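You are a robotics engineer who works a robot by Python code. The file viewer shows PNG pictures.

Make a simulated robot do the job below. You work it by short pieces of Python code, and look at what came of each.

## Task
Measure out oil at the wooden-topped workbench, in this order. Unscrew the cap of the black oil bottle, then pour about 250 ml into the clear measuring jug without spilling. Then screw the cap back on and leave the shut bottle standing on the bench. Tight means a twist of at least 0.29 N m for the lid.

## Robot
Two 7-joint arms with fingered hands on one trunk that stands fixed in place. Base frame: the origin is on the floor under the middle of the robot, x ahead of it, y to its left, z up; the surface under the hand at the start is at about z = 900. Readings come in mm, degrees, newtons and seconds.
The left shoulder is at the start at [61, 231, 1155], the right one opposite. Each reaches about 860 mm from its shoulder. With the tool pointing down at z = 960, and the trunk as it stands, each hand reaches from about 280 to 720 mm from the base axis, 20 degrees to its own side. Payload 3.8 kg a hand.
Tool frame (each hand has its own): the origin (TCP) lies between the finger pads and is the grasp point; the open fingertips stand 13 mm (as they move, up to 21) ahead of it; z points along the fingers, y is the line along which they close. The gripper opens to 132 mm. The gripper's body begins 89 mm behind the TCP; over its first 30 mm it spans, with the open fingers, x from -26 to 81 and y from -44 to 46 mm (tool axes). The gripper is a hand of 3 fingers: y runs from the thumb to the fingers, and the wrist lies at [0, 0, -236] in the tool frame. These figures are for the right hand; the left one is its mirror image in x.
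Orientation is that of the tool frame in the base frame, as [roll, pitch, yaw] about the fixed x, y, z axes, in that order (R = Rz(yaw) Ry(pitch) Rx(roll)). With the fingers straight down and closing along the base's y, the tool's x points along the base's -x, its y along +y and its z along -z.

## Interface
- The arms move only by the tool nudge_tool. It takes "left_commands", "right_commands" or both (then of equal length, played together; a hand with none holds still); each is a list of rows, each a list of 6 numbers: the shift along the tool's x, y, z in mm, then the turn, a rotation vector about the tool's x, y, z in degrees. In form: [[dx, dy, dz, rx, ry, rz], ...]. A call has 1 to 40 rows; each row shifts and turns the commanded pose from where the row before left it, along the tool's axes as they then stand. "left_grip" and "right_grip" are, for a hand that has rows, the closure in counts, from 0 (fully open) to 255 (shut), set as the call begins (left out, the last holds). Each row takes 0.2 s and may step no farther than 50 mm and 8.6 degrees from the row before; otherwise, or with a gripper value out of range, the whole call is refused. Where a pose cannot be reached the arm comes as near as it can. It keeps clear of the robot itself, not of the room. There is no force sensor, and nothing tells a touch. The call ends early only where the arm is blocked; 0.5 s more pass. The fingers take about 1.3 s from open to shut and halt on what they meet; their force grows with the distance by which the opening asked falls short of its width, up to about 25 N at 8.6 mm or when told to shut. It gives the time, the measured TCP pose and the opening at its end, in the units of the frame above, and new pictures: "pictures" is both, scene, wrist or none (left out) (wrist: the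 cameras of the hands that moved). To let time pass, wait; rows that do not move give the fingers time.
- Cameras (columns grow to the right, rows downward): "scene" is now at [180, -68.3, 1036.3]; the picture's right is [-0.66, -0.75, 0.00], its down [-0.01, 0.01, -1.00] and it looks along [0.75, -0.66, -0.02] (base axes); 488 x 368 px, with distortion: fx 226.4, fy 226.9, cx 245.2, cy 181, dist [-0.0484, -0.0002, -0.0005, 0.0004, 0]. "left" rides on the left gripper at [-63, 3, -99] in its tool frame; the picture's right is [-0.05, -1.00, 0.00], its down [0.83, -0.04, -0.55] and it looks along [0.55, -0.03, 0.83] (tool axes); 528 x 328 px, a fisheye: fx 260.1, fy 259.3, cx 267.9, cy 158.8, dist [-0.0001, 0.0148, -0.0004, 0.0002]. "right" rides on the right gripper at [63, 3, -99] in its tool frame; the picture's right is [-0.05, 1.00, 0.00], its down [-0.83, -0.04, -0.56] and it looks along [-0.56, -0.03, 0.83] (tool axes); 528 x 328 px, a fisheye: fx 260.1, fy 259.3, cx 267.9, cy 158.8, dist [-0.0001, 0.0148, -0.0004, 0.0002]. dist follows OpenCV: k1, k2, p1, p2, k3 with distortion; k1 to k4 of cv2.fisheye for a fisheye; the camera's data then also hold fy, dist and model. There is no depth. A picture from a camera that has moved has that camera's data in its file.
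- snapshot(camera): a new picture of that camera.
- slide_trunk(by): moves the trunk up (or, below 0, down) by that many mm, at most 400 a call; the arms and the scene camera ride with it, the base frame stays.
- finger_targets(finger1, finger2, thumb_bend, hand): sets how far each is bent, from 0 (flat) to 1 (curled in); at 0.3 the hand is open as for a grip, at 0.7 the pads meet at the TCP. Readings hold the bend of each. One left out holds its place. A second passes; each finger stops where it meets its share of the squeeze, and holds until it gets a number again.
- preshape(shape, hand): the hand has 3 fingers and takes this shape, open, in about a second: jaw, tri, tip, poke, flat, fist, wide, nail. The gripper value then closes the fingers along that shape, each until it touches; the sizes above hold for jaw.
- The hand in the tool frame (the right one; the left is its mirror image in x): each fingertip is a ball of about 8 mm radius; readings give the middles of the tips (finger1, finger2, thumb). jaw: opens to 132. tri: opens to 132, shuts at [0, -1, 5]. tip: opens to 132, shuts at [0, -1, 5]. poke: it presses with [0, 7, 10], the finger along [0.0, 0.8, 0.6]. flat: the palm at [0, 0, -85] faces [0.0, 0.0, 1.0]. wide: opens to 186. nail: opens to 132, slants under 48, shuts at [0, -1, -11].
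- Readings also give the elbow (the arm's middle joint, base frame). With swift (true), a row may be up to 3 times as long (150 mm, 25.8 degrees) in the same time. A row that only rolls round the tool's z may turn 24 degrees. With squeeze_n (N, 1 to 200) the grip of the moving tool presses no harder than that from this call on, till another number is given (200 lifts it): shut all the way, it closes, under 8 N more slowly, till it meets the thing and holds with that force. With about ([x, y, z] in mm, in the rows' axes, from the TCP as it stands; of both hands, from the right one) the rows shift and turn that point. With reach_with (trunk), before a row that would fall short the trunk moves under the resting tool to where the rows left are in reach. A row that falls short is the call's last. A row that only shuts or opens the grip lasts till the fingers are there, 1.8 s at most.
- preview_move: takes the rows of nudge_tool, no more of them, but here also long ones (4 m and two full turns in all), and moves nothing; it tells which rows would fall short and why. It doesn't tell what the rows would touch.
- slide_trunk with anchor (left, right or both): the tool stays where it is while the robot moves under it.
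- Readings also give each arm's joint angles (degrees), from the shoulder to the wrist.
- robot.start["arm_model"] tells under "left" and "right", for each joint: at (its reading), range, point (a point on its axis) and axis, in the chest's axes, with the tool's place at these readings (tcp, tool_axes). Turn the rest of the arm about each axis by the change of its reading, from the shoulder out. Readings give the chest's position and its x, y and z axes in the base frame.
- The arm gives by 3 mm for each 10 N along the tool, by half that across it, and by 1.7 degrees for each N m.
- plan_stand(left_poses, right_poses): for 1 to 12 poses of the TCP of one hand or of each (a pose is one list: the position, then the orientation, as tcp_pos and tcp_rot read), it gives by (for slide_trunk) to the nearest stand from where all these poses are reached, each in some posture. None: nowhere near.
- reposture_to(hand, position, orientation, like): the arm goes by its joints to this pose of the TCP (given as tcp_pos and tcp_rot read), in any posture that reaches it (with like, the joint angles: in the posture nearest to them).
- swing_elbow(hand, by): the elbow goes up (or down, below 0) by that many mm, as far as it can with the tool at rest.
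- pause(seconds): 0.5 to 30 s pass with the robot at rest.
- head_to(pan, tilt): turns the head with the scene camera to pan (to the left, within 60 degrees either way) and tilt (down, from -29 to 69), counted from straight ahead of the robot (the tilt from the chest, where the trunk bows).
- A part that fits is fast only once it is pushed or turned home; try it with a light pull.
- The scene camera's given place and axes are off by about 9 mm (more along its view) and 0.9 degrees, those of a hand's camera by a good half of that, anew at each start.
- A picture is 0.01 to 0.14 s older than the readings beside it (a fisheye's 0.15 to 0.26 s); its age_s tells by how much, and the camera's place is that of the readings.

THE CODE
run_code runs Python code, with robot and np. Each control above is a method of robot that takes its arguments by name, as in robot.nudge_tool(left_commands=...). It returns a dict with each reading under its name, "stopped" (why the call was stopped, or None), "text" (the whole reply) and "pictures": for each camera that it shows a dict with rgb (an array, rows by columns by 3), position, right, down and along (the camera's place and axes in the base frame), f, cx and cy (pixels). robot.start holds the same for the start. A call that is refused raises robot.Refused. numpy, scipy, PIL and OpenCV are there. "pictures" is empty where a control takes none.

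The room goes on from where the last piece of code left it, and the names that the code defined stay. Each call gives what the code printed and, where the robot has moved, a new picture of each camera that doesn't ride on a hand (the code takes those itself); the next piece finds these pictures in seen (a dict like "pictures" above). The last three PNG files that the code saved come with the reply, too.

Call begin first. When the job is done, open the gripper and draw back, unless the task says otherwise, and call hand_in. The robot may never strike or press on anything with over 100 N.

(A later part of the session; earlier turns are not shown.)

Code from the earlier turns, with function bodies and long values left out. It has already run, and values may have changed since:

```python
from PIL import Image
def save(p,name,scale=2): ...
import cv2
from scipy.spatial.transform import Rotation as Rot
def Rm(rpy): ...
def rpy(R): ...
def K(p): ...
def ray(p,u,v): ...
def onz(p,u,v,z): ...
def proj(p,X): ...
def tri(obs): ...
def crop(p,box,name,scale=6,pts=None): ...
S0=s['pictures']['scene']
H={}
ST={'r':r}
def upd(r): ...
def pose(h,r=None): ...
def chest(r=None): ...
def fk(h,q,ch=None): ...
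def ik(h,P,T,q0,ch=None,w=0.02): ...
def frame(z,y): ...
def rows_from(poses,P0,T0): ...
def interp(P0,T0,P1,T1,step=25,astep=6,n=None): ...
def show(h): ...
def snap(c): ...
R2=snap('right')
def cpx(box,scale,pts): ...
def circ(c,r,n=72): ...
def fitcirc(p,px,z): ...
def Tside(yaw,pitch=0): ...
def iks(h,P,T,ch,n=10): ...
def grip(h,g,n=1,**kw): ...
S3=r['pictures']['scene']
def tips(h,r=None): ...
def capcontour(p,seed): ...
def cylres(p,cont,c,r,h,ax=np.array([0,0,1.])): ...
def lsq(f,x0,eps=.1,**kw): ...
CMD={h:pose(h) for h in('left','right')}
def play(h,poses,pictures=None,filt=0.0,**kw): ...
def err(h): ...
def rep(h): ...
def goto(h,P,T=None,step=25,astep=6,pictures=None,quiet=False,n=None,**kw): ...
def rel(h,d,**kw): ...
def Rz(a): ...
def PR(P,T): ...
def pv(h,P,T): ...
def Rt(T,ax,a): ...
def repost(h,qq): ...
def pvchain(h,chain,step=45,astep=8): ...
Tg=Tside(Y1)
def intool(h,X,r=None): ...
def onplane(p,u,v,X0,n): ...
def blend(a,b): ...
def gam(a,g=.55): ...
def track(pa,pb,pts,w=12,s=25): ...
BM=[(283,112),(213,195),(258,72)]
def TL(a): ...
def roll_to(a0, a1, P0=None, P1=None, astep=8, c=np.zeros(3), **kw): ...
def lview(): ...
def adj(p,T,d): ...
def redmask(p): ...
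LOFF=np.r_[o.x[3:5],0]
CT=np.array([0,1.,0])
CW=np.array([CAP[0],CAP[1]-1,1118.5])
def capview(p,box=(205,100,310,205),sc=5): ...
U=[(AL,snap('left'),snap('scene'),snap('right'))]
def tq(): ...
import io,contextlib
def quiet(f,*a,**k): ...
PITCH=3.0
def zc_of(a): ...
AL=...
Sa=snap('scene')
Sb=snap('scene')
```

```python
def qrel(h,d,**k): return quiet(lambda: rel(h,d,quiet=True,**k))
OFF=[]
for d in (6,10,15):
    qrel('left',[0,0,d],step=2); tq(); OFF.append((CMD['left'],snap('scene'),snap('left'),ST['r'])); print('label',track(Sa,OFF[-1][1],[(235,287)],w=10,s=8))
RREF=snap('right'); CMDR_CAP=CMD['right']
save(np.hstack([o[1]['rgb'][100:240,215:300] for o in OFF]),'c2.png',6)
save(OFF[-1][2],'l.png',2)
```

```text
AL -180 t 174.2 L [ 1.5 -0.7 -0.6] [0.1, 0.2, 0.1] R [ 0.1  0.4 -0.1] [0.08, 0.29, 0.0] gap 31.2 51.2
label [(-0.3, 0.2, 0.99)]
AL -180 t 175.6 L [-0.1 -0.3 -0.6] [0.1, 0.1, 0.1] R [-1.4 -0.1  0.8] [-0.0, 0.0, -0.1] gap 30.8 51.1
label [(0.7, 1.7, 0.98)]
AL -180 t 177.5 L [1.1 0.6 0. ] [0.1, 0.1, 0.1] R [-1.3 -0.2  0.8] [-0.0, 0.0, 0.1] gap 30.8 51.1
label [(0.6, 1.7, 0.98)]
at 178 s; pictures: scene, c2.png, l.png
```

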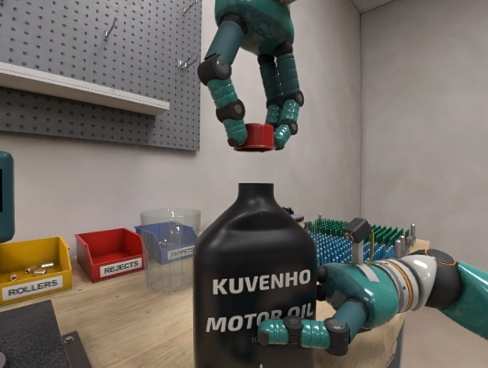

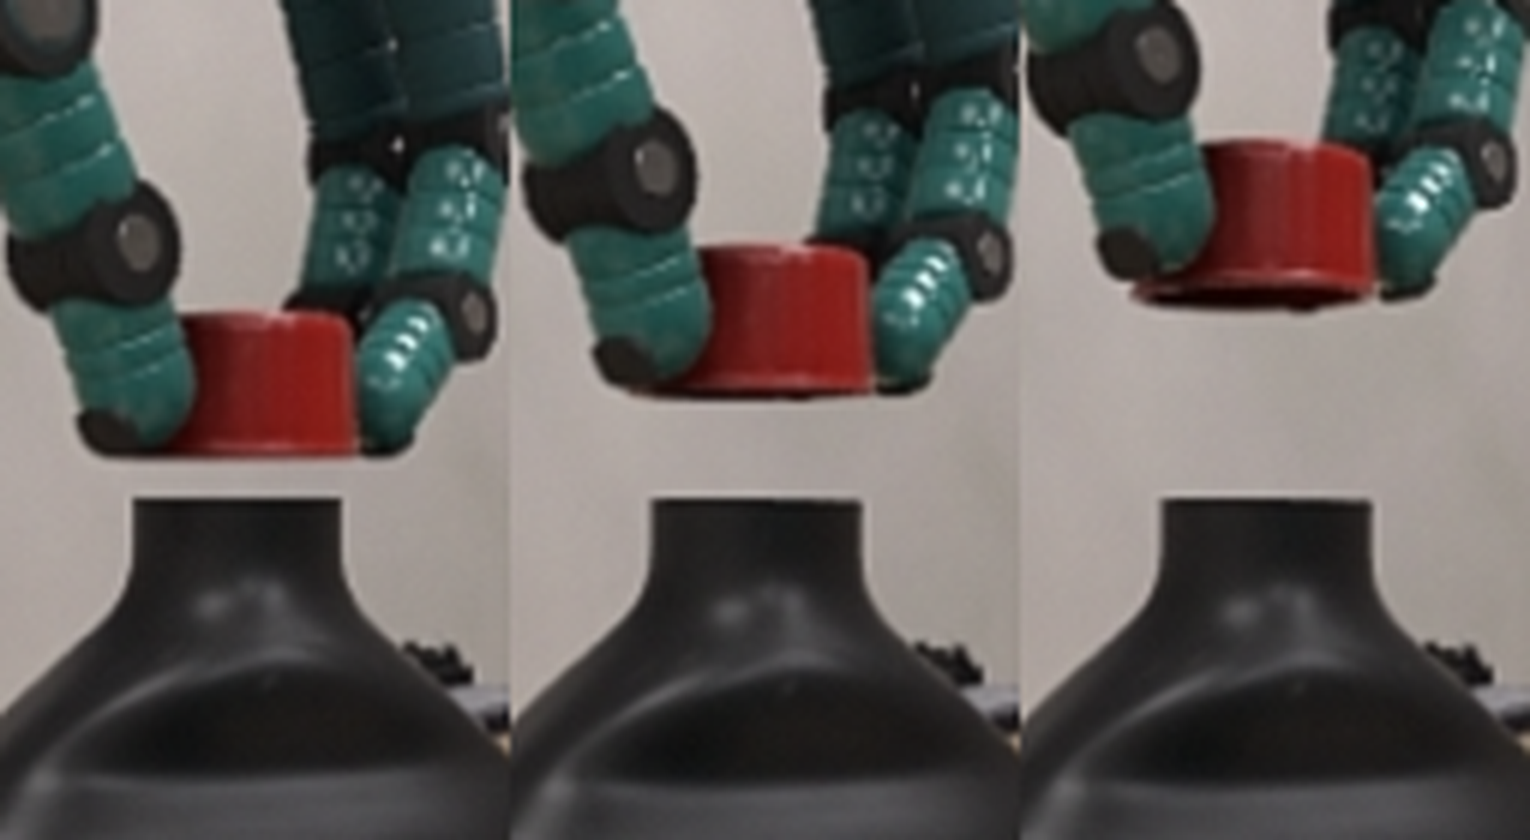

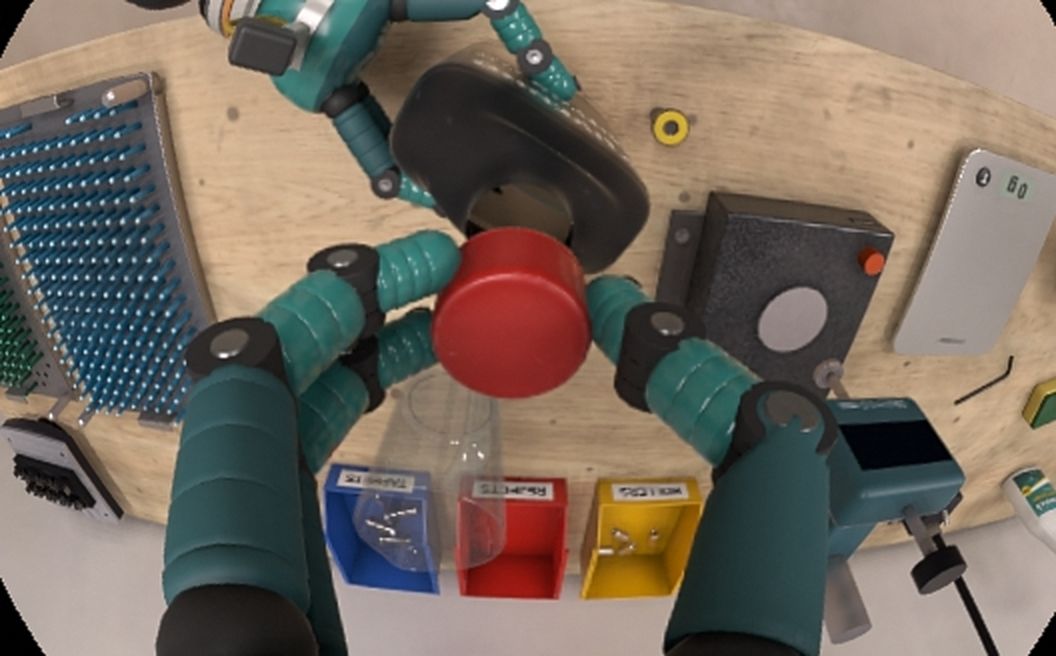

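```python
CMDL_OFF=CMD['left']
qrel('left',[30,10,15],step=10); LM1=snap('left'); tq()
save(gam(LM1['rgb'],.6),'l.png',2)
crop({'rgb':gam(LM1['rgb'],.5)},(200,10,330,130),'c1.png',8)
SM=snap('scene'); crop(SM,(190,160,330,270),'c2.png',7)
```

```text
AL -180 t 178.7 L [ 1.5  1.3 -0.4] [0.1, 0.2, 0.1] R [-1.2 -0.3  0.8] [-0.05, 0.08, -0.0] gap 30.8 51.3
at 179 s; pictures: scene, l.png, c1.png, c2.png
```

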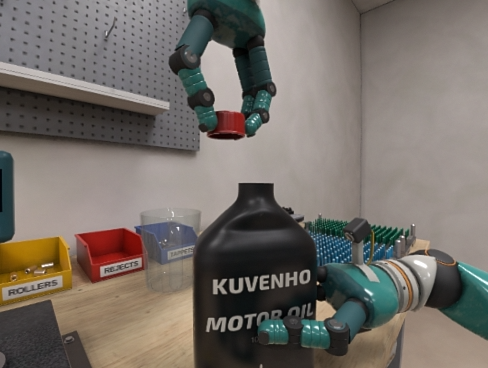

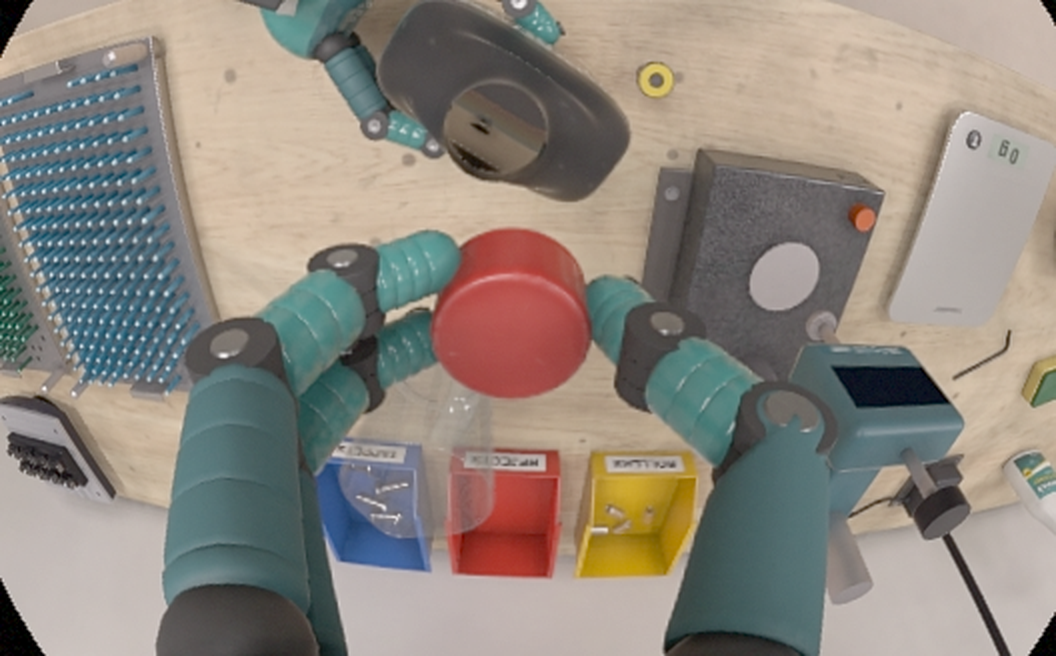

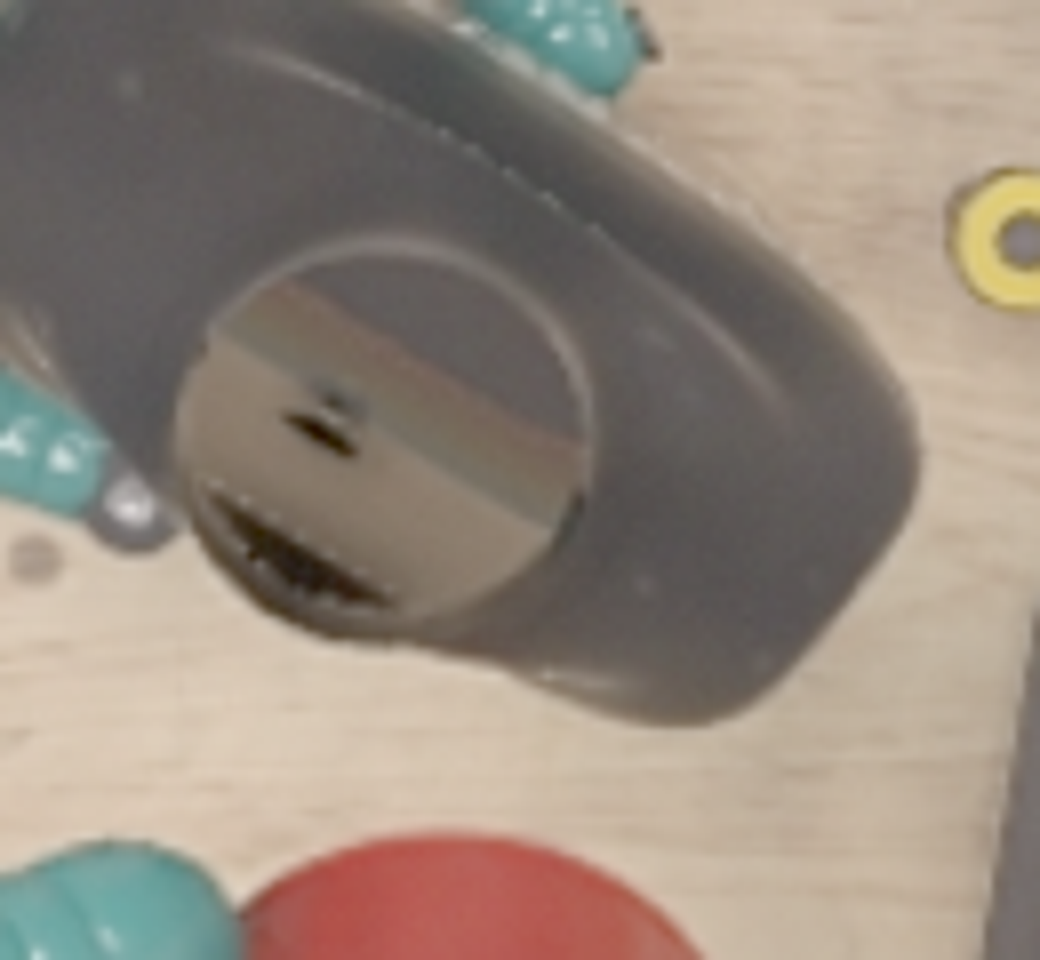

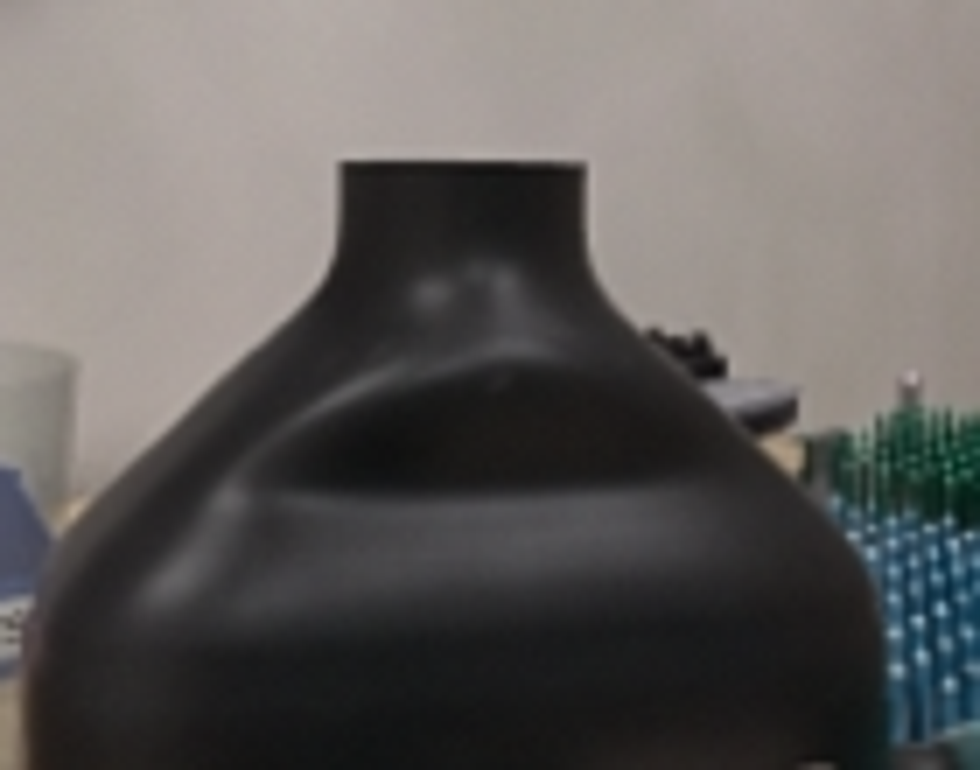

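```python
LMa=adj(LM1,pose('left')[1],LOFF)
print(fitcirc(LMa,cpx((200,10,330,130),8,[(390,235),(177,430),(385,640),(595,430),(240,285),(535,285),(230,575)]),1109))
MOUTH=np.array([331.5,-252.5,1109]); print(intool('right',MOUTH))
r=upd(robot.head_to(pan=25,tilt=0)); Sl=r['pictures']['scene']; save(Sl,'s.png',2)
r=upd(robot.head_to(pan=-10,tilt=10)); Sg=r['pictures']['scene']; save(Sg,'s2.png',2)
```

```text
(array([ 335.6, -251.1,   16.9]), np.float64(0.3767481069228751))
[121.7  -1.1   4.8]
at 182 s; pictures: scene, s.png, s2.png
```

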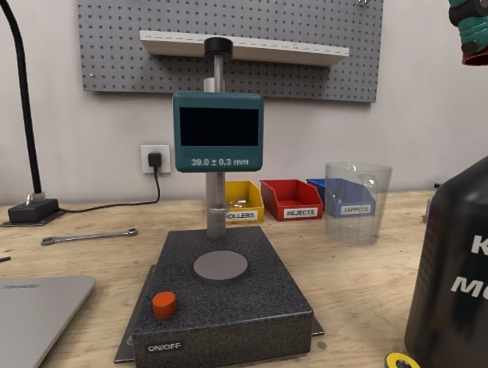

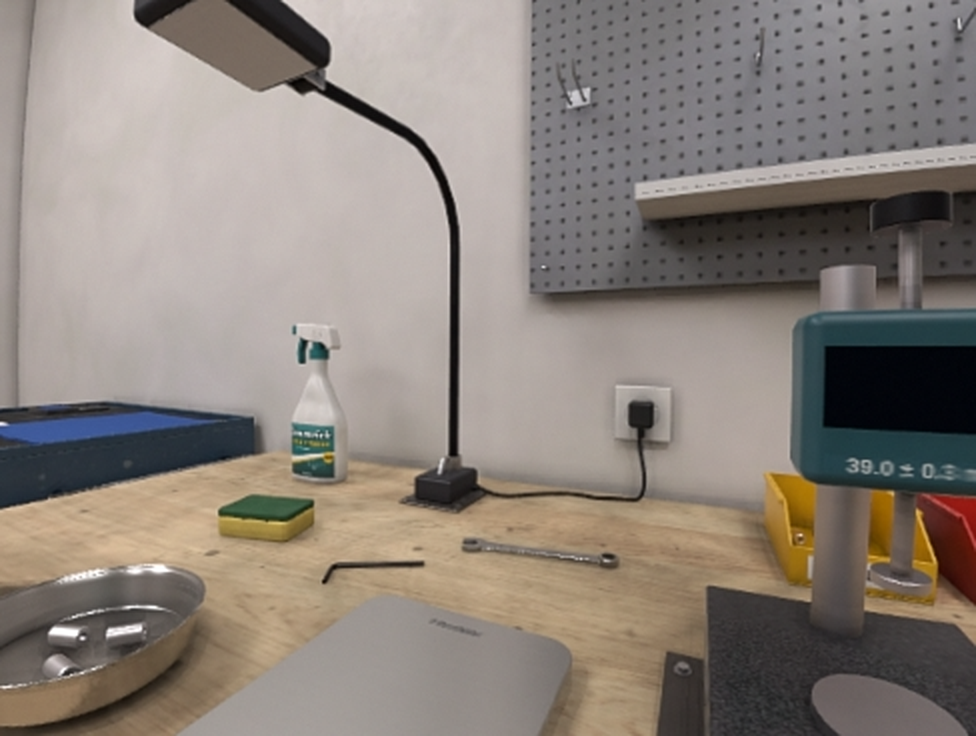

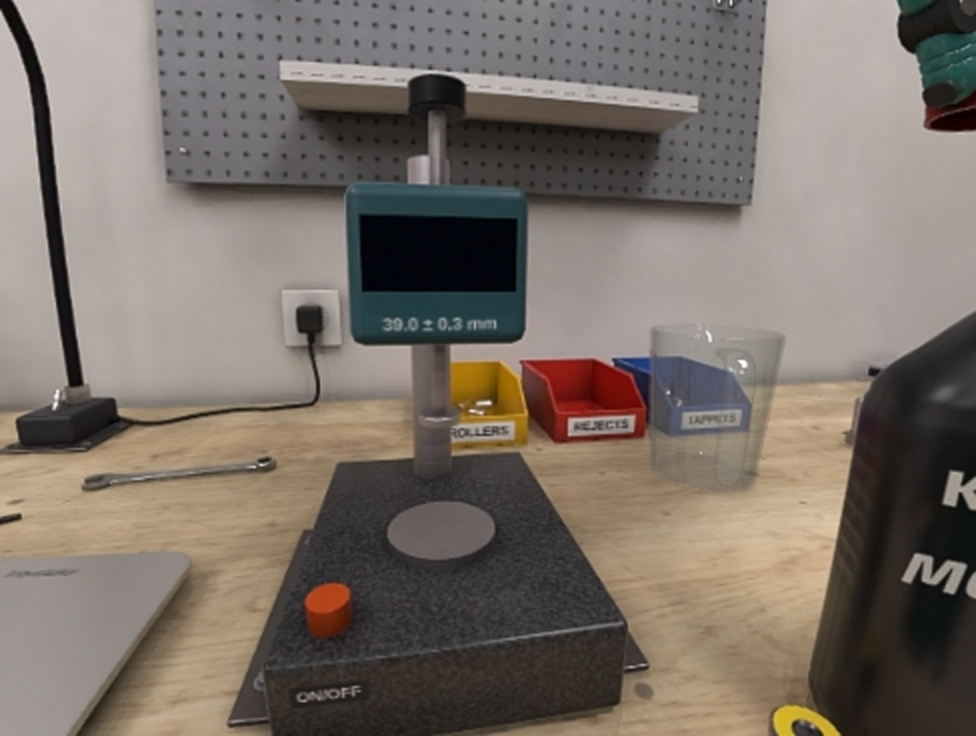

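```python
LB=onz(Sl,222,250,897); print('lamp base',LB)
for n,(u,v) in dict(neck=(155,40),headfar=(130,40),headnear=(72,10)).items():
    for yy in (LB[1]-50,LB[1],LB[1]+50): print(n,onplane(Sl,u,v,np.array([0,yy,0]),np.array([0,1.,0])),end=' ')
    print()
LMa=adj(LM1,pose('left')[1],LOFF)
print('knob',tri([(Sl,455,97),(Sg,218,39),(LMa,471,256)]))
print('col top',tri([(Sl,424,134),(Sg,214,79),(LMa,425,292)]))
print('gauge base rear R',onz(Sg,260,227,945),'front R',onz(Sg,313,311,945), onz(Sg,311,352,897))
print('shelf',tri([(Sg,348,48),(S3,188,105)]),tri([(Sg,140,30.5),(Sl,318,91)]))
print('yellow bin',onz(R2,366,160,935),onz(R2,283,160,935))
```

```text
lamp base [810.9 405.5 897. ]
neck [ 491.5  355.5 1364.9] neck [ 538.   405.5 1405.2] neck [ 584.4  455.5 1445.4] 
headfar [ 440.3  355.5 1336.6] headfar [ 478.5  405.5 1372.3] headfar [ 516.8  455.5 1408. ] 
headnear [ 353.2  355.5 1329.4] headnear [ 377.5  405.5 1364. ] headnear [ 401.8  455.5 1398.5] 
knob (array([ 452.9,  -43.1, 1186.1]), [array([-3.7,  2.2]), array([9.9, 9.6]), array([11.8,  3.8])])
col top (array([ 541.3,  -41.8, 1171.2]), [array([-2.2,  0.3]), array([6.7, 6.2]), array([7.7, 3.7])])
gauge base rear R [ 582.3 -110.   945. ] front R [ 375.4 -109.2  945. ] [ 376.8 -111.4  897. ]
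shelf (array([ 729. , -354.9, 1315.7]), [array([-0.2, -1.3]), array([0.3, 1.1])]) (array([ 726.4,  105.9, 1314.9]), [array([-0. ,  0.1]), array([ 0. , -0.1])])
yellow bin [ 701.2 -161.5  935. ] [ 693.7 -301.9  935. ]
at 182 s; pictures: none, as the robot has not moved
```

```python
Pr,Tr=pose('right')
for n,pts in dict(a=[(290,285),(450,385),(580,440)],b=[(210,345),(380,425),(545,530)]).items():
    print(n,[onplane(LMa,u,v,MOUTH+Tr[:,1]*25,Tr[:,1])[2].round() for u,v in cpx((200,10,330,130),8,pts)])
# jug rim height from scene views
for p,pts in ((Sg,[(651/2,328/2),(785/2,334/2)]),(S3,[(323/2,428/2),(441/2,424/2)]),(H[0],[(765/2,304/2),(930/2,304/2)]),(S0,[(492/3,512/3),(666/3,514/3)])):
    Jc=np.array([612.5,-311,1045]); n=Jc-p['position']; n[2]=0; n/=np.linalg.norm(n)
    X=np.array([onplane(p,u-.25,v-.25,Jc,n) for u,v in pts]); print(X.mean(0),np.linalg.norm(X[0]-X[1])/2)
J=np.array([612.5,-311.]); ZR=1048; RR=59
LIP=np.array([121.7,-17.6,4.8])
# points of the bottle and hand (tool frame) on the low side
prof=[(122,16.5,16.5),(108,16.5,16.5),(100,19,22),(85,24,38),(75,27,47),(62,27,56),(-90,27,56)]
xs=np.arange(-90,123,3.); px=np.array(prof)[::-1]
body=[]
for x in xs:
    hy=np.interp(x,px[:,0],px[:,1]); hz=np.interp(x,px[:,0],px[:,2])
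    for z in np.linspace(-hz,hz,9): body.append([x,-1.1-hy,4.8+z])
for z,y in ((13,-44),(0,-46),(-20,-52),(-35,-58),(-50,-66),(-70,-56),(-90,-46)):
    for x in (-13,0,13): body.append([x,y,z])
body+= [[x,y,z] for x in (55,82) for y in (-18,22) for z in (-88,-125)]
body=np.array(body)
PYAW=5
uu=np.array([-np.sin(np.radians(PYAW)),np.cos(np.radians(PYAW))])
def pourpose(th,d,zl):
    T=Rt(Tside(PYAW),'z',-th); L=np.r_[J-uu*d,zl]; return L-T@LIP,T
def clear(P,T):
    X=body@T.T+P; rr=np.linalg.norm(X[:,:2]-J,axis=1)
    dd=np.where(X[:,2]>ZR,np.hypot(rr-RR,X[:,2]-ZR),np.abs(rr-RR)); return dd.min(),X[:,2].min()
TAB=[(0,120,1180),(15,85,1170),(30,48,1145),(40,30,1126),(50,20,1109),(60,18,1098),(70,18,1087),(80,18,1077),(90,18,1071),(105,18,1068)]
def pp(th):
    t=np.array(TAB,float); return pourpose(th,np.interp(th,t[:,0],t[:,1]),np.interp(th,t[:,0],t[:,2]))
for th in range(0,106,5):
    P,T=pp(th); print(th,P,np.round(clear(P,T),1))
pvchain('right',[(CMD['right'][0]+[0,0,60],Tg),([450,-400,1050],Tside(30)),pp(0),pp(30),pp(60),pp(90),pp(105)])
```

```text
a [np.float64(955.0), np.float64(956.0), np.float64(936.0)]
b [np.float64(1017.0), np.float64(1006.0), np.float64(1007.0)]
[ 610.3 -314.1 1048.4] 61.101174824437884
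[ 616.6 -303.8 1049.9] 61.271425641767316
[ 607.8 -317.1 1047.4] 62.30572296681135
[ 615.7 -305.2 1050.6] 60.85012014136367
0 [ 619.7 -448.5 1058.3] [ 30.  968.3]
5 [ 619.6 -447.4 1057. ] [ 29.4 964.9]
10 [ 619.5 -446.  1056.5] [ 28.5 963. ]
15 [ 619.4 -444.4 1057. ] [ 26.  962.8]
20 [ 619.1 -441.7 1053.3] [ 22.4 959.1]
25 [ 618.8 -438.6 1050.5] [ 20.1 957. ]
30 [ 618.5 -435.  1048.4] [ 17.7 956.4]
35 [ 618.5 -434.2 1045.9] [ 18.3 956.1]
40 [ 618.3 -432.7 1044.1] [ 17.5 957.1]
45 [ 618.5 -434.4 1043.9] [ 14.6 960.4]
50 [ 618.6 -435.5 1044.3] [ 11.2 964.9]
55 [ 618.9 -439.7 1048.1] [ 12.  973.5]
60 [ 619.2 -443.1 1052.4] [ 12.4 983.1]
65 [ 619.5 -446.6 1057. ] [ 12.5 991.7]
70 [ 619.8 -449.3 1061.9] [ 12.2 995.4]
75 [ 619.9 -451.  1067.5] [  11.8 1000.4]
80 [ 620.  -451.8 1073.2] [  11.  1005.9]
85 [ 620.  -451.7 1080.9] [  12.4 1014. ]
90 [ 619.9 -450.6 1088.6] [  13.7 1022.6]
95 [ 619.7 -448.6 1098.1] [  16.6 1031.3]
100 [ 619.5 -445.7 1107.5] [  19.5 1040.2]
105 [ 619.1 -441.9 1116.5] [  22.1 1049.4]
every row is in reach
right fingertips at the last pose, as now bent (base frame): [[622.0, -421.0, 1145.0], [625.0, -444.0, 1151.0], [624.0, -450.0, 1083.0]]
at 182 s; pictures: scene
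```

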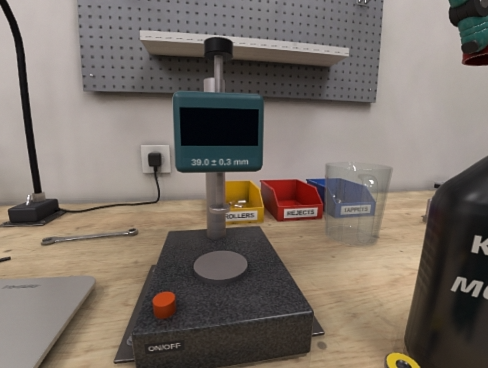

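```python
def qgoto(h,P,T=None,**k): return quiet(lambda: goto(h,P,T,quiet=True,**k))
qgoto('left',[370,-170,1250],step=20); rep('left')
qrel('right',[0,0,25],step=4)
qgoto('right',[370,-300,1045],Tside(52),step=8,astep=2)
qgoto('right',[480,-420,1065],Tside(25),step=10,astep=2)
P,T=pp(0)
qgoto('right',P+[-30,-5,8],T,step=10,astep=2)
qgoto('right',P,T,step=6); rep('right')
r=upd(robot.head_to(pan=-25,tilt=8)); SP0=r['pictures']['scene']; save(SP0,'s.png',2)
RP0=snap('right'); save(RP0,'r.png',2); print(track(RREF,RP0,BM[:2]))
```

```text
left t 183.5 [369.9, -168.6, 1249.6] [180.0, 0.1, 0.1] gap 30.9 q [154.3, 7.0, -115.2, 43.2, -18.0, 96.1, 146.7] el [204.4, 68.8, 1424.9] chest [-13.0, 0.8, 1179.8]
   meas-cmd [-0.1  1.4 -0.4] rot [-0.0, 0.1, 0.1] tips [[-12.4, 20.6, 4.7], [12.0, 23.6, 4.0], [0.3, -24.3, 4.4]]
right t 195.8 [620.0, -447.7, 1058.2] [-172.5, -89.8, -2.5] gap 50.7 q [20.2, 40.2, 15.2, 99.0, 50.9, -28.0, 79.9] el [108.0, -447.3, 944.1] chest [-11.6, -0.7, 1179.3]
   meas-cmd [ 0.3  0.8 -0.1] rot [0.01, 0.2, -0.0] tips [[12.2, 33.5, 5.5], [-11.7, 32.1, 5.4], [-0.5, -34.7, 3.2]]
[(0.1, -2.6, 0.99), (-2.0, -1.4, 0.93)]
at 197 s; pictures: scene, s.png, r.png
```

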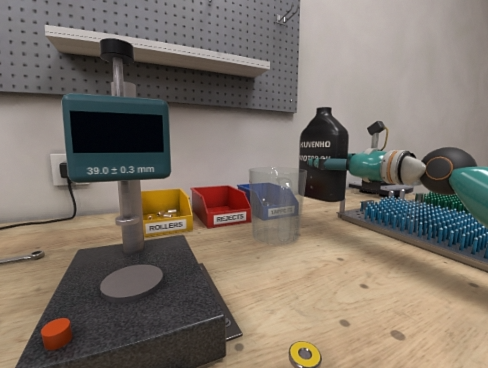

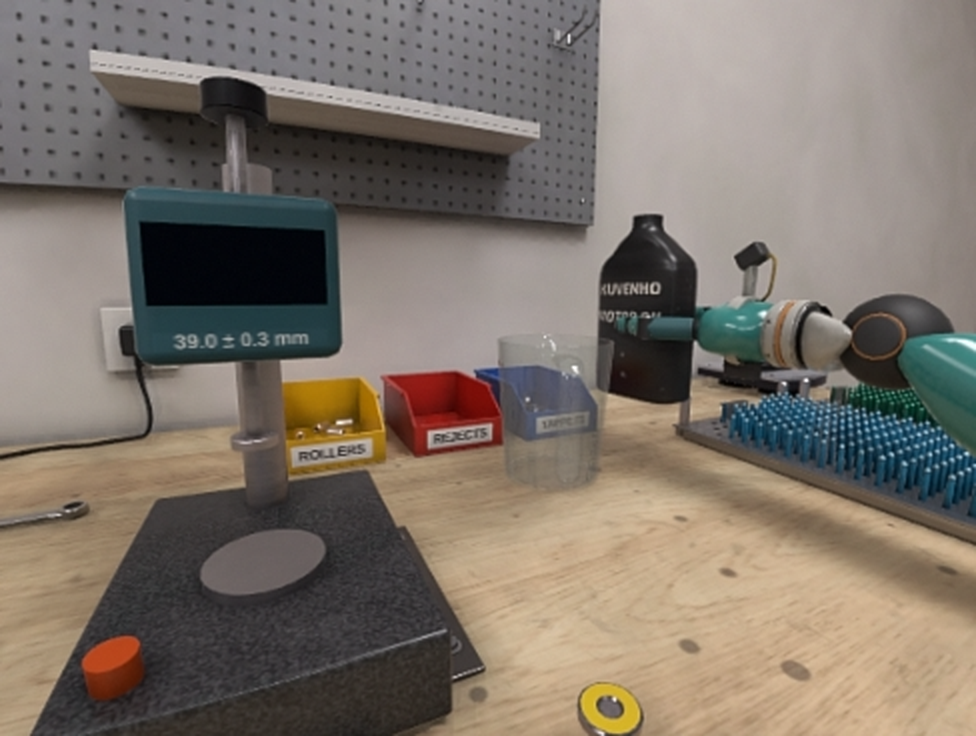

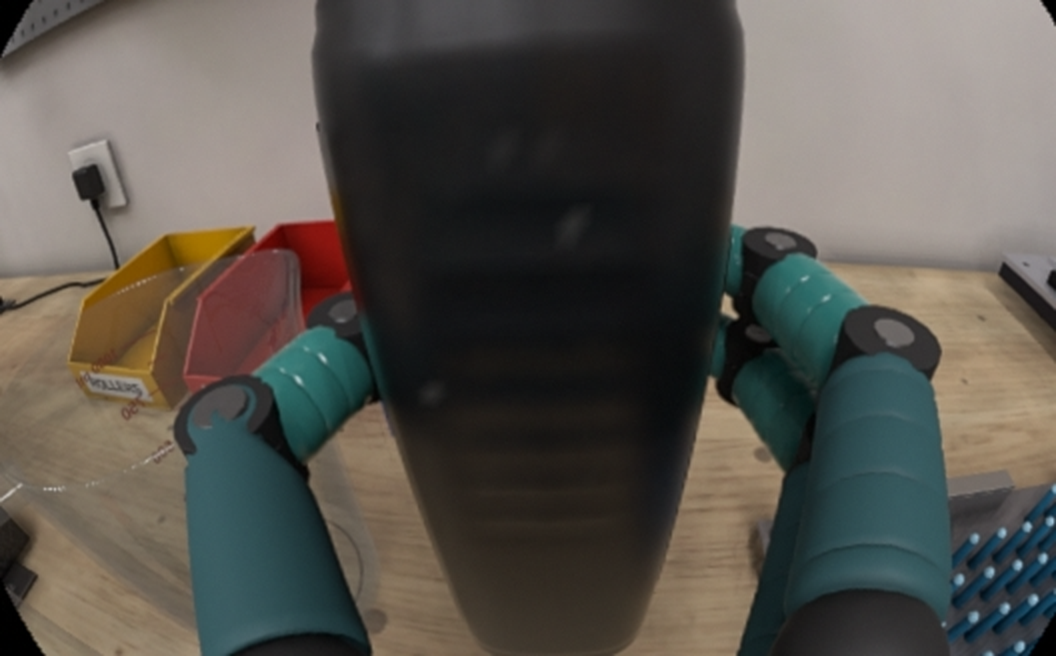

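```python
a=RP0['rgb'][160:250,20:110]; a=cv2.resize(a,None,fx=10,fy=10,interpolation=cv2.INTER_CUBIC); a=np.array(Image.fromarray(a[:,::-1]).rotate(-45,resample=Image.BICUBIC)); Image.fromarray(a).save('c1.png')
def lookpose(C,target,side,off=11):
    # left tool pose with the camera at C, the target 'off' degrees from tool z toward the cap; 'side' = direction from the camera to the hand's axis
    d=np.array(target,float)-C; d/=np.linalg.norm(d); sx=np.array(side,float); sx-=d*(sx@d); sx/=np.linalg.norm(sx)
    o=np.radians(off); z=d*np.cos(o)-sx*np.sin(o); x=d*np.sin(o)+sx*np.cos(o); T=np.stack([x,np.cross(z,x),z],1)
    return np.array(C,float)-T@np.array([-63,3,-99]),T
for C,side in (([500,-170,1190],[-.7,-.7,0]),([480,-210,1190],[.6,.8,0]),([560,-150,1200],[-1,-.3,0]),([590,-140,1200],[-1,0,0])):
    P,T=lookpose(np.array(C,float),[612,-305,985],side); q,e,an=ik('left',P,T,ST['r']['left_joint angles'],w=.05)
    print(C,P,T[:,2].round(2).tolist(),'wrist',P-236*T[:,2],q.round(),round(e,1),fk('left',q)[2][3]); pvchain('left',[(P+[0,0,40],T),(P,T)])
```

```text
[500, -170, 1190] [ 515.4 -255.4 1110.9] [0.55, -0.36, -0.75] wrist [ 386.2 -170.  1289. ] [ 141.    8. -112.   69.  -70.   38.   48.] 0.0 [ 261.3   87.1 1377.8]
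every row is in reach
left fingertips at the last pose, as now bent (base frame): [[515.0, -235.0, 1093.0], [498.0, -251.0, 1089.0], [531.0, -267.0, 1122.0]]
[480, -210, 1190] [ 558.7 -213.7 1103. ] [0.38, -0.51, -0.77] wrist [ 468.6  -93.3 1284.9] [ 144.    8. -136.   65.    3.   26.  171.] 0.1 [ 258.1   93.3 1387.1]
every row is in reach
left fingertips at the last pose, as now bent (base frame): [[567.0, -233.0, 1114.0], [586.0, -217.0, 1112.0], [547.0, -203.0, 1085.0]]
[560, -150, 1200] [ 540.7 -227.8 1114.2] [0.37, -0.51, -0.78] wrist [ 453.2 -108.3 1297.9] [127.  18. -99.  66. -66.  41.   4.] 0.1 [ 312.9  153.  1338.5]
every row is in reach
left fingertips at the last pose, as now bent (base frame): [[549.0, -207.0, 1098.0], [527.0, -214.0, 1092.0], [549.0, -245.0, 1124.0]]
[590, -140, 1200] [ 556.  -210.8 1112.7] [0.27, -0.59, -0.76] wrist [ 492.4  -72.4 1293. ] [119.  21. -91.  62. -62.  45. -23.] 0.1 [ 332.3  180.2 1305.6]
every row is in reach
left fingertips at the last pose, as now bent (base frame): [[570.0, -192.0, 1097.0], [547.0, -194.0, 1090.0], [558.0, -229.0, 1123.0]]
at 197 s; pictures: scene, c1.png
```

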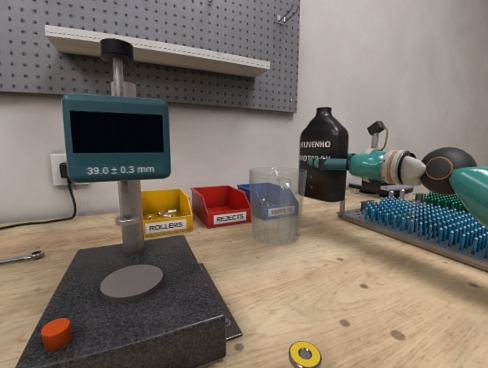

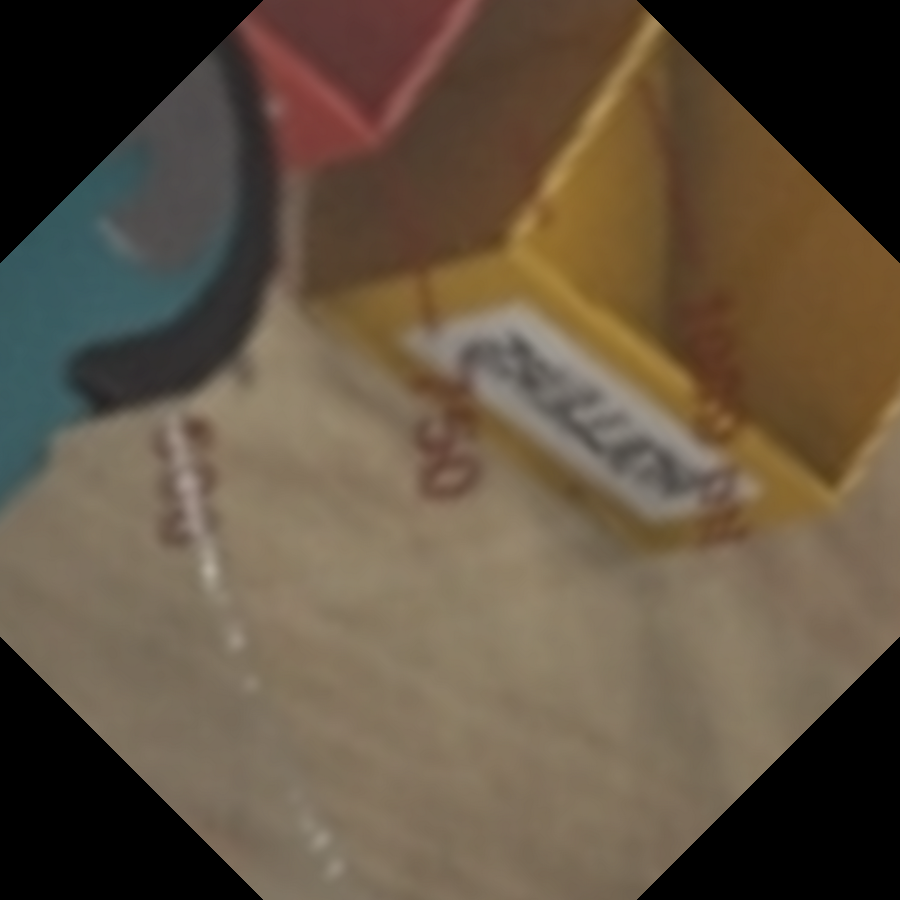

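```python
PV,TV=lookpose(np.array([590,-145,1205.]),[612,-310,990],[-1,0,0])
print(PV,PV-236*TV[:,2])
LHOME=CMD['left']
qgoto('left',[450,-200,1230],Rot.from_rotvec(0.6*Rot.from_matrix(TV@CMD['left'][1].T).as_rotvec()).as_matrix()@CMD['left'][1],step=20,astep=7); rep('left'); LMID=CMD['left']
qgoto('left',PV+[0,0,45],TV,step=15,astep=6); rep('left')
qgoto('left',PV,TV,step=10); rep('left')
LP0=snap('left'); save(LP0,'l.png',2)
```

```text
[ 556.  -215.8 1117.7] [ 492.4  -77.4 1298. ]
left t 200.4 [449.2, -198.0, 1229.3] [-149.3, -9.2, -103.9] gap 31.8 q [149.7, 19.7, -104.3, 72.7, -54.4, 58.0, 66.0] el [220.2, 137.3, 1452.2] chest [-15.4, -0.9, 1182.9]
   meas-cmd [-0.8  2.  -0.7] rot [-0.29, -0.13, 0.06] tips [[-11.8, 22.2, 5.0], [11.9, 24.8, 4.8], [0.1, -23.1, 3.9]]
left t 203.3 [557.6, -211.6, 1161.4] [-141.3, 12.3, -170.2] gap 31.8 q [119.3, 19.2, -85.1, 55.1, -61.2, 52.3, -26.0] el [322.2, 168.9, 1318.8] chest [-15.2, -1.1, 1182.9]
   meas-cmd [ 1.6  4.2 -1.3] rot [-0.15, 0.02, 0.1] tips [[-11.8, 22.2, 5.0], [11.9, 24.8, 4.8], [0.1, -23.1, 3.9]]
left t 204.7 [557.4, -212.5, 1116.5] [-141.3, 12.3, -170.1] gap 31.8 q [116.0, 19.5, -87.5, 59.2, -64.0, 47.1, -23.8] el [329.2, 177.1, 1297.5] chest [-15.3, -1.1, 1182.9]
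   meas-cmd [ 1.4  3.3 -1.2] rot [-0.15, 0.02, 0.2] tips [[-11.8, 22.2, 5.0], [11.9, 24.8, 4.8], [0.1, -23.1, 3.9]]
at 205 s; pictures: scene, l.png
```

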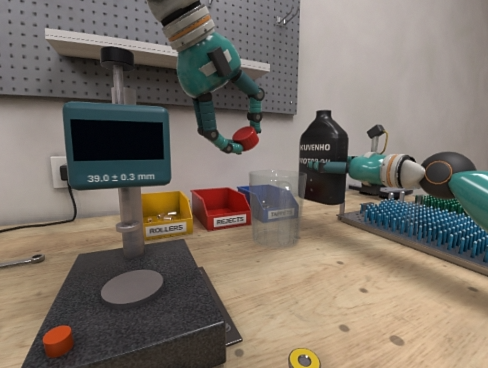

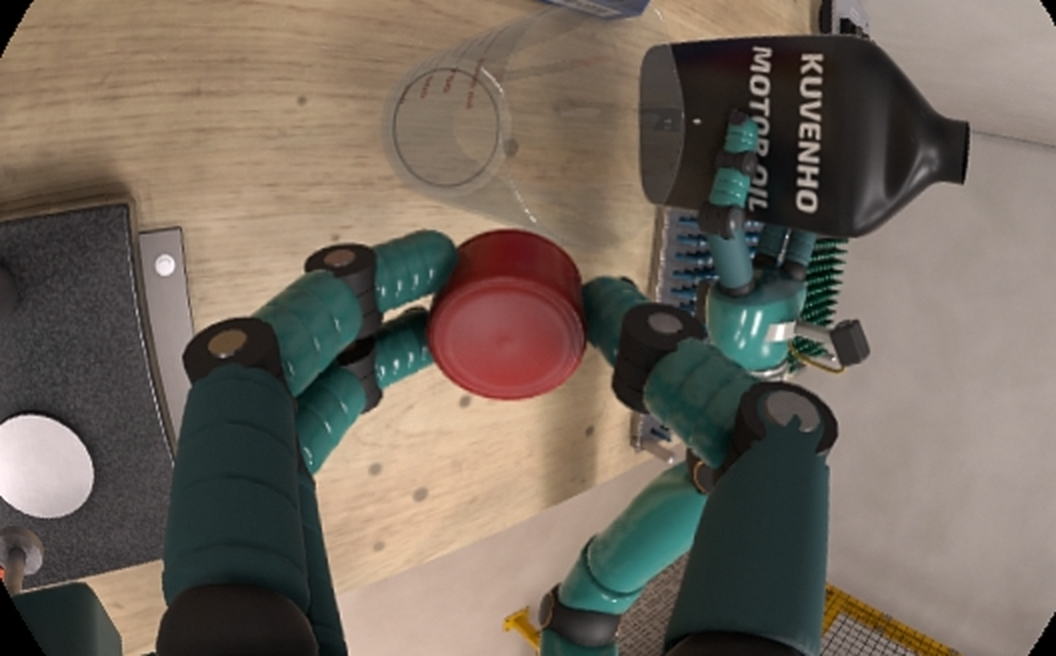

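```python
TH=0
def tilt(th,rate=2.0,hold=0,**kw):
    global TH
    n=int(max(1,np.ceil(abs(th-TH)/rate))); ps=[pp(TH+(th-TH)*i/n) for i in range(1,n+1)]+[pp(th)]*hold
    r=quiet(play,'right',ps,**kw); TH=th; return r
def ladj(p): return adj(p,pose('left')[1],LOFF)
def lip():
    P,T=pose('right'); return P+T@LIP
def mouth():
    P,T=pose('right'); t=np.linspace(0,2*np.pi,16,endpoint=False); return P+np.stack([np.full(16,121.7),-1.1+16.5*np.cos(t),4.8+16.5*np.sin(t)],1)@T.T
crop(ladj(LP0),(180,0,360,130),'c0.png',7,pts=np.vstack([circ(np.r_[J,1046],60,36),circ(np.r_[J,899],49.5,24)]))
tilt(45,2); rep('right'); print('lip',lip())
LP1=snap('left'); SP1=snap('scene')
crop(ladj(LP1),(180,0,480,170),'c1.png',5,pts=np.vstack([circ(np.r_[J,1046],60,36),mouth()]))
crop(SP1,(225,110,385,260),'c2.png',6,pts=np.vstack([circ(np.r_[J,1046],60,36),mouth()]))
```

```text
right t 210.3 [617.9, -434.9, 1044.8] [90.2, -45.0, 94.6] gap 51.0 q [17.1, 47.8, 4.0, 98.5, 35.8, -18.3, 57.5] el [91.1, -482.1, 973.7] chest [-15.3, -1.1, 1182.9]
   meas-cmd [-0.6 -0.5  0.9] rot [-0.01, 0.14, -0.26] tips [[12.2, 33.5, 5.5], [-11.7, 32.1, 5.4], [0.4, -36.1, 4.3]]
lip [ 614.7 -336.3 1118.4]
at 210 s; pictures: scene, c0.png, c1.png, c2.png
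```

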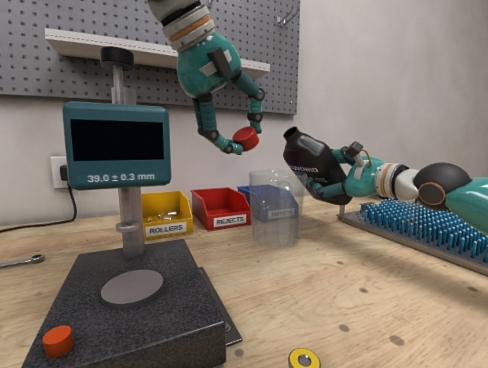

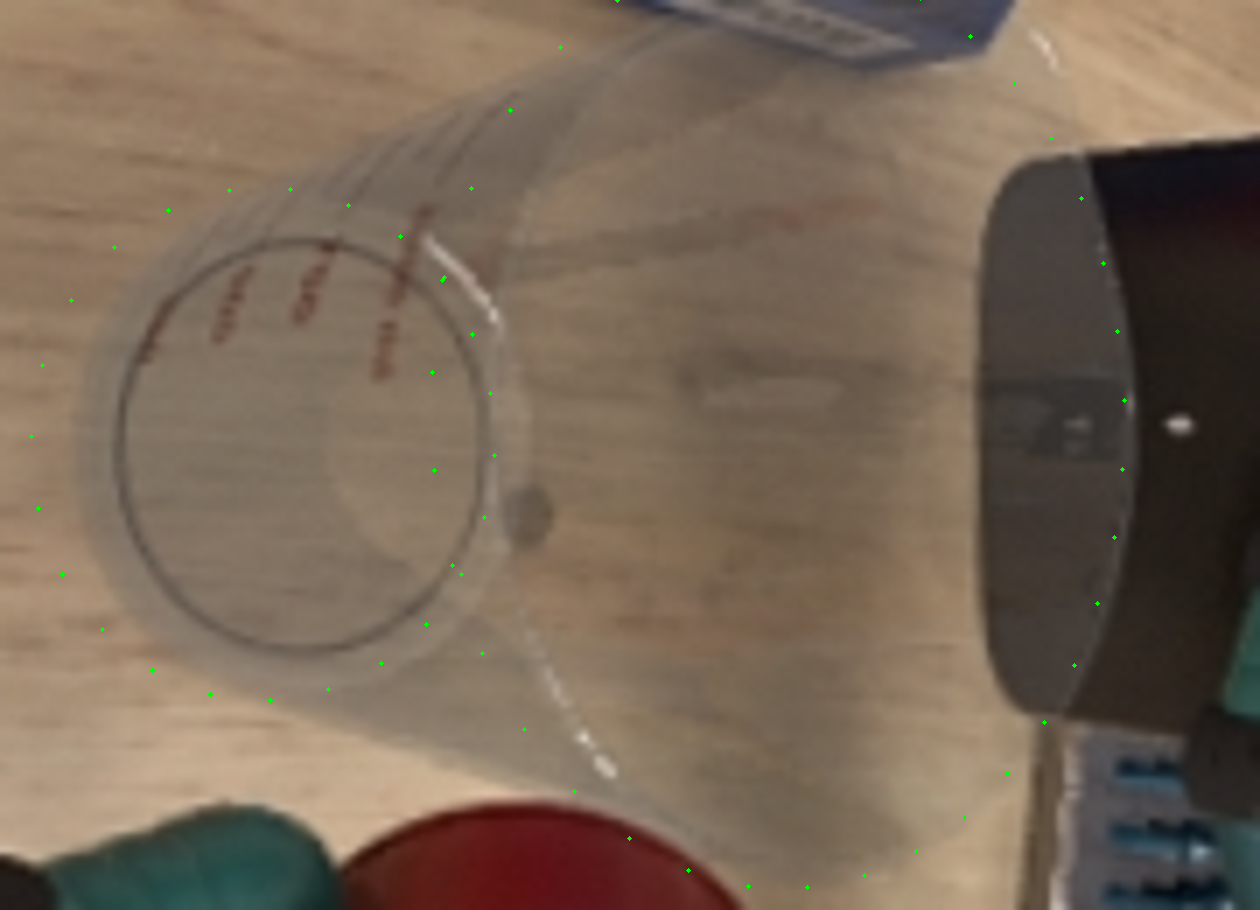

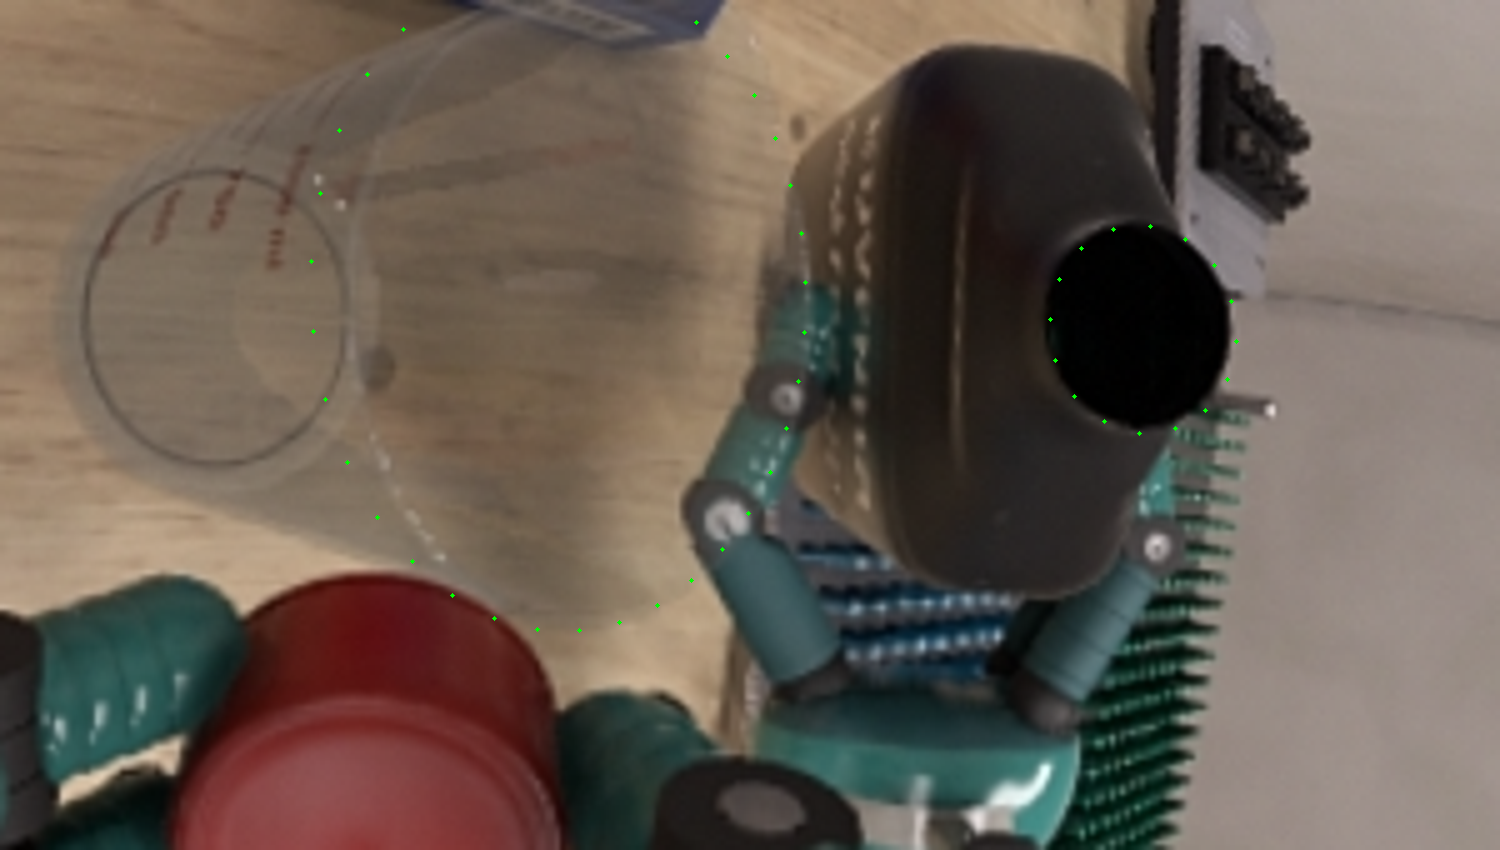

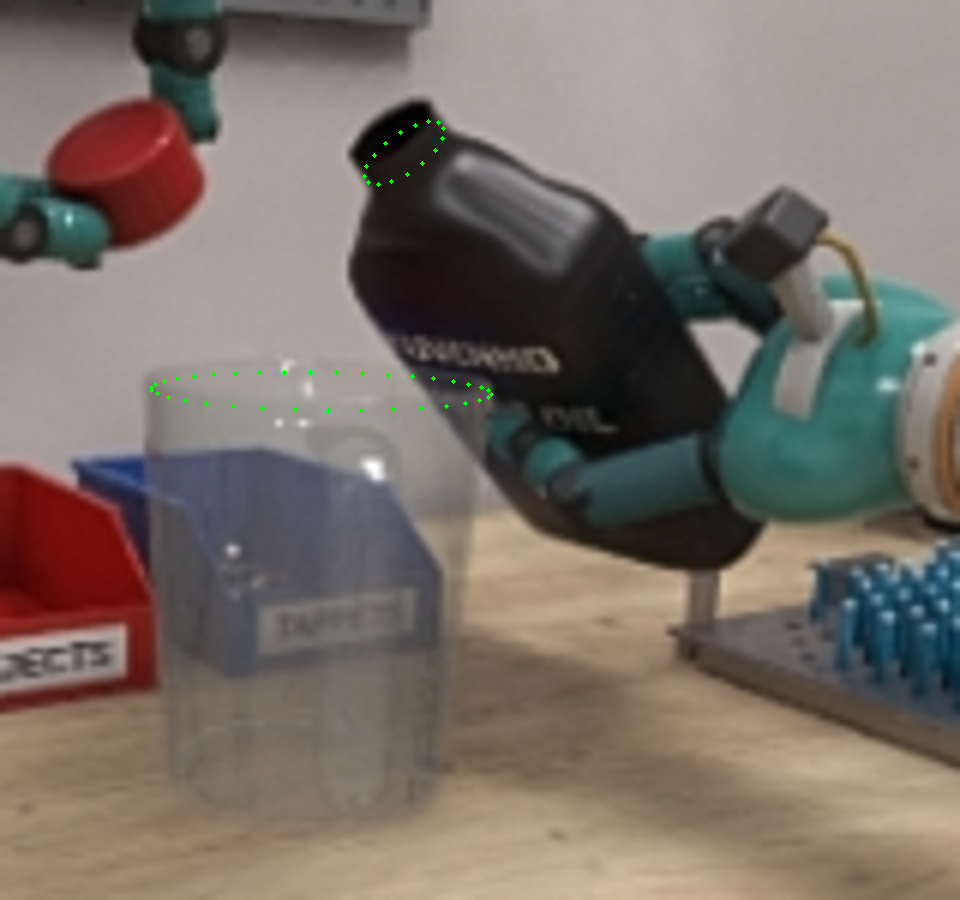

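```python
PL=[]
def look(tag=''):
    l=snap('left'); s_=snap('scene'); PL.append((TH,ST['r']['time_s'],l,s_)); return l,s_
def panel(items,name='c1.png'):
    rows=[]
    for th,t,l,s_ in items:
        a=cv2.resize(l['rgb'][0:130,180:450],None,fx=3,fy=3,interpolation=cv2.INTER_CUBIC)
        b=cv2.resize(s_['rgb'][125:255,235:345],None,fx=3,fy=3,interpolation=cv2.INTER_CUBIC)
        im=np.hstack([a,b]).copy(); cv2.putText(im,f'{th:.1f} deg t={t}',(5,20),0,.7,(255,255,255),2); rows.append(im)
    Image.fromarray(np.vstack(rows)).save(name)
for th in (52,55,58):
    tilt(th,0.7); look()
panel(PL[-3:]); rep('right')
```

```text
right t 215.4 [618.8, -442.6, 1052.0] [90.2, -32.0, 94.8] gap 51.0 q [17.3, 52.6, 1.3, 97.9, 32.8, -16.1, 52.3] el [91.2, -493.5, 990.5] chest [-15.3, -1.1, 1182.9]
   meas-cmd [-0.3 -0.7  1.4] rot [-0.01, 0.17, -0.09] tips [[12.2, 33.5, 5.5], [-11.7, 32.1, 5.4], [0.4, -36.1, 4.3]]
at 215 s; pictures: scene, c1.png
```

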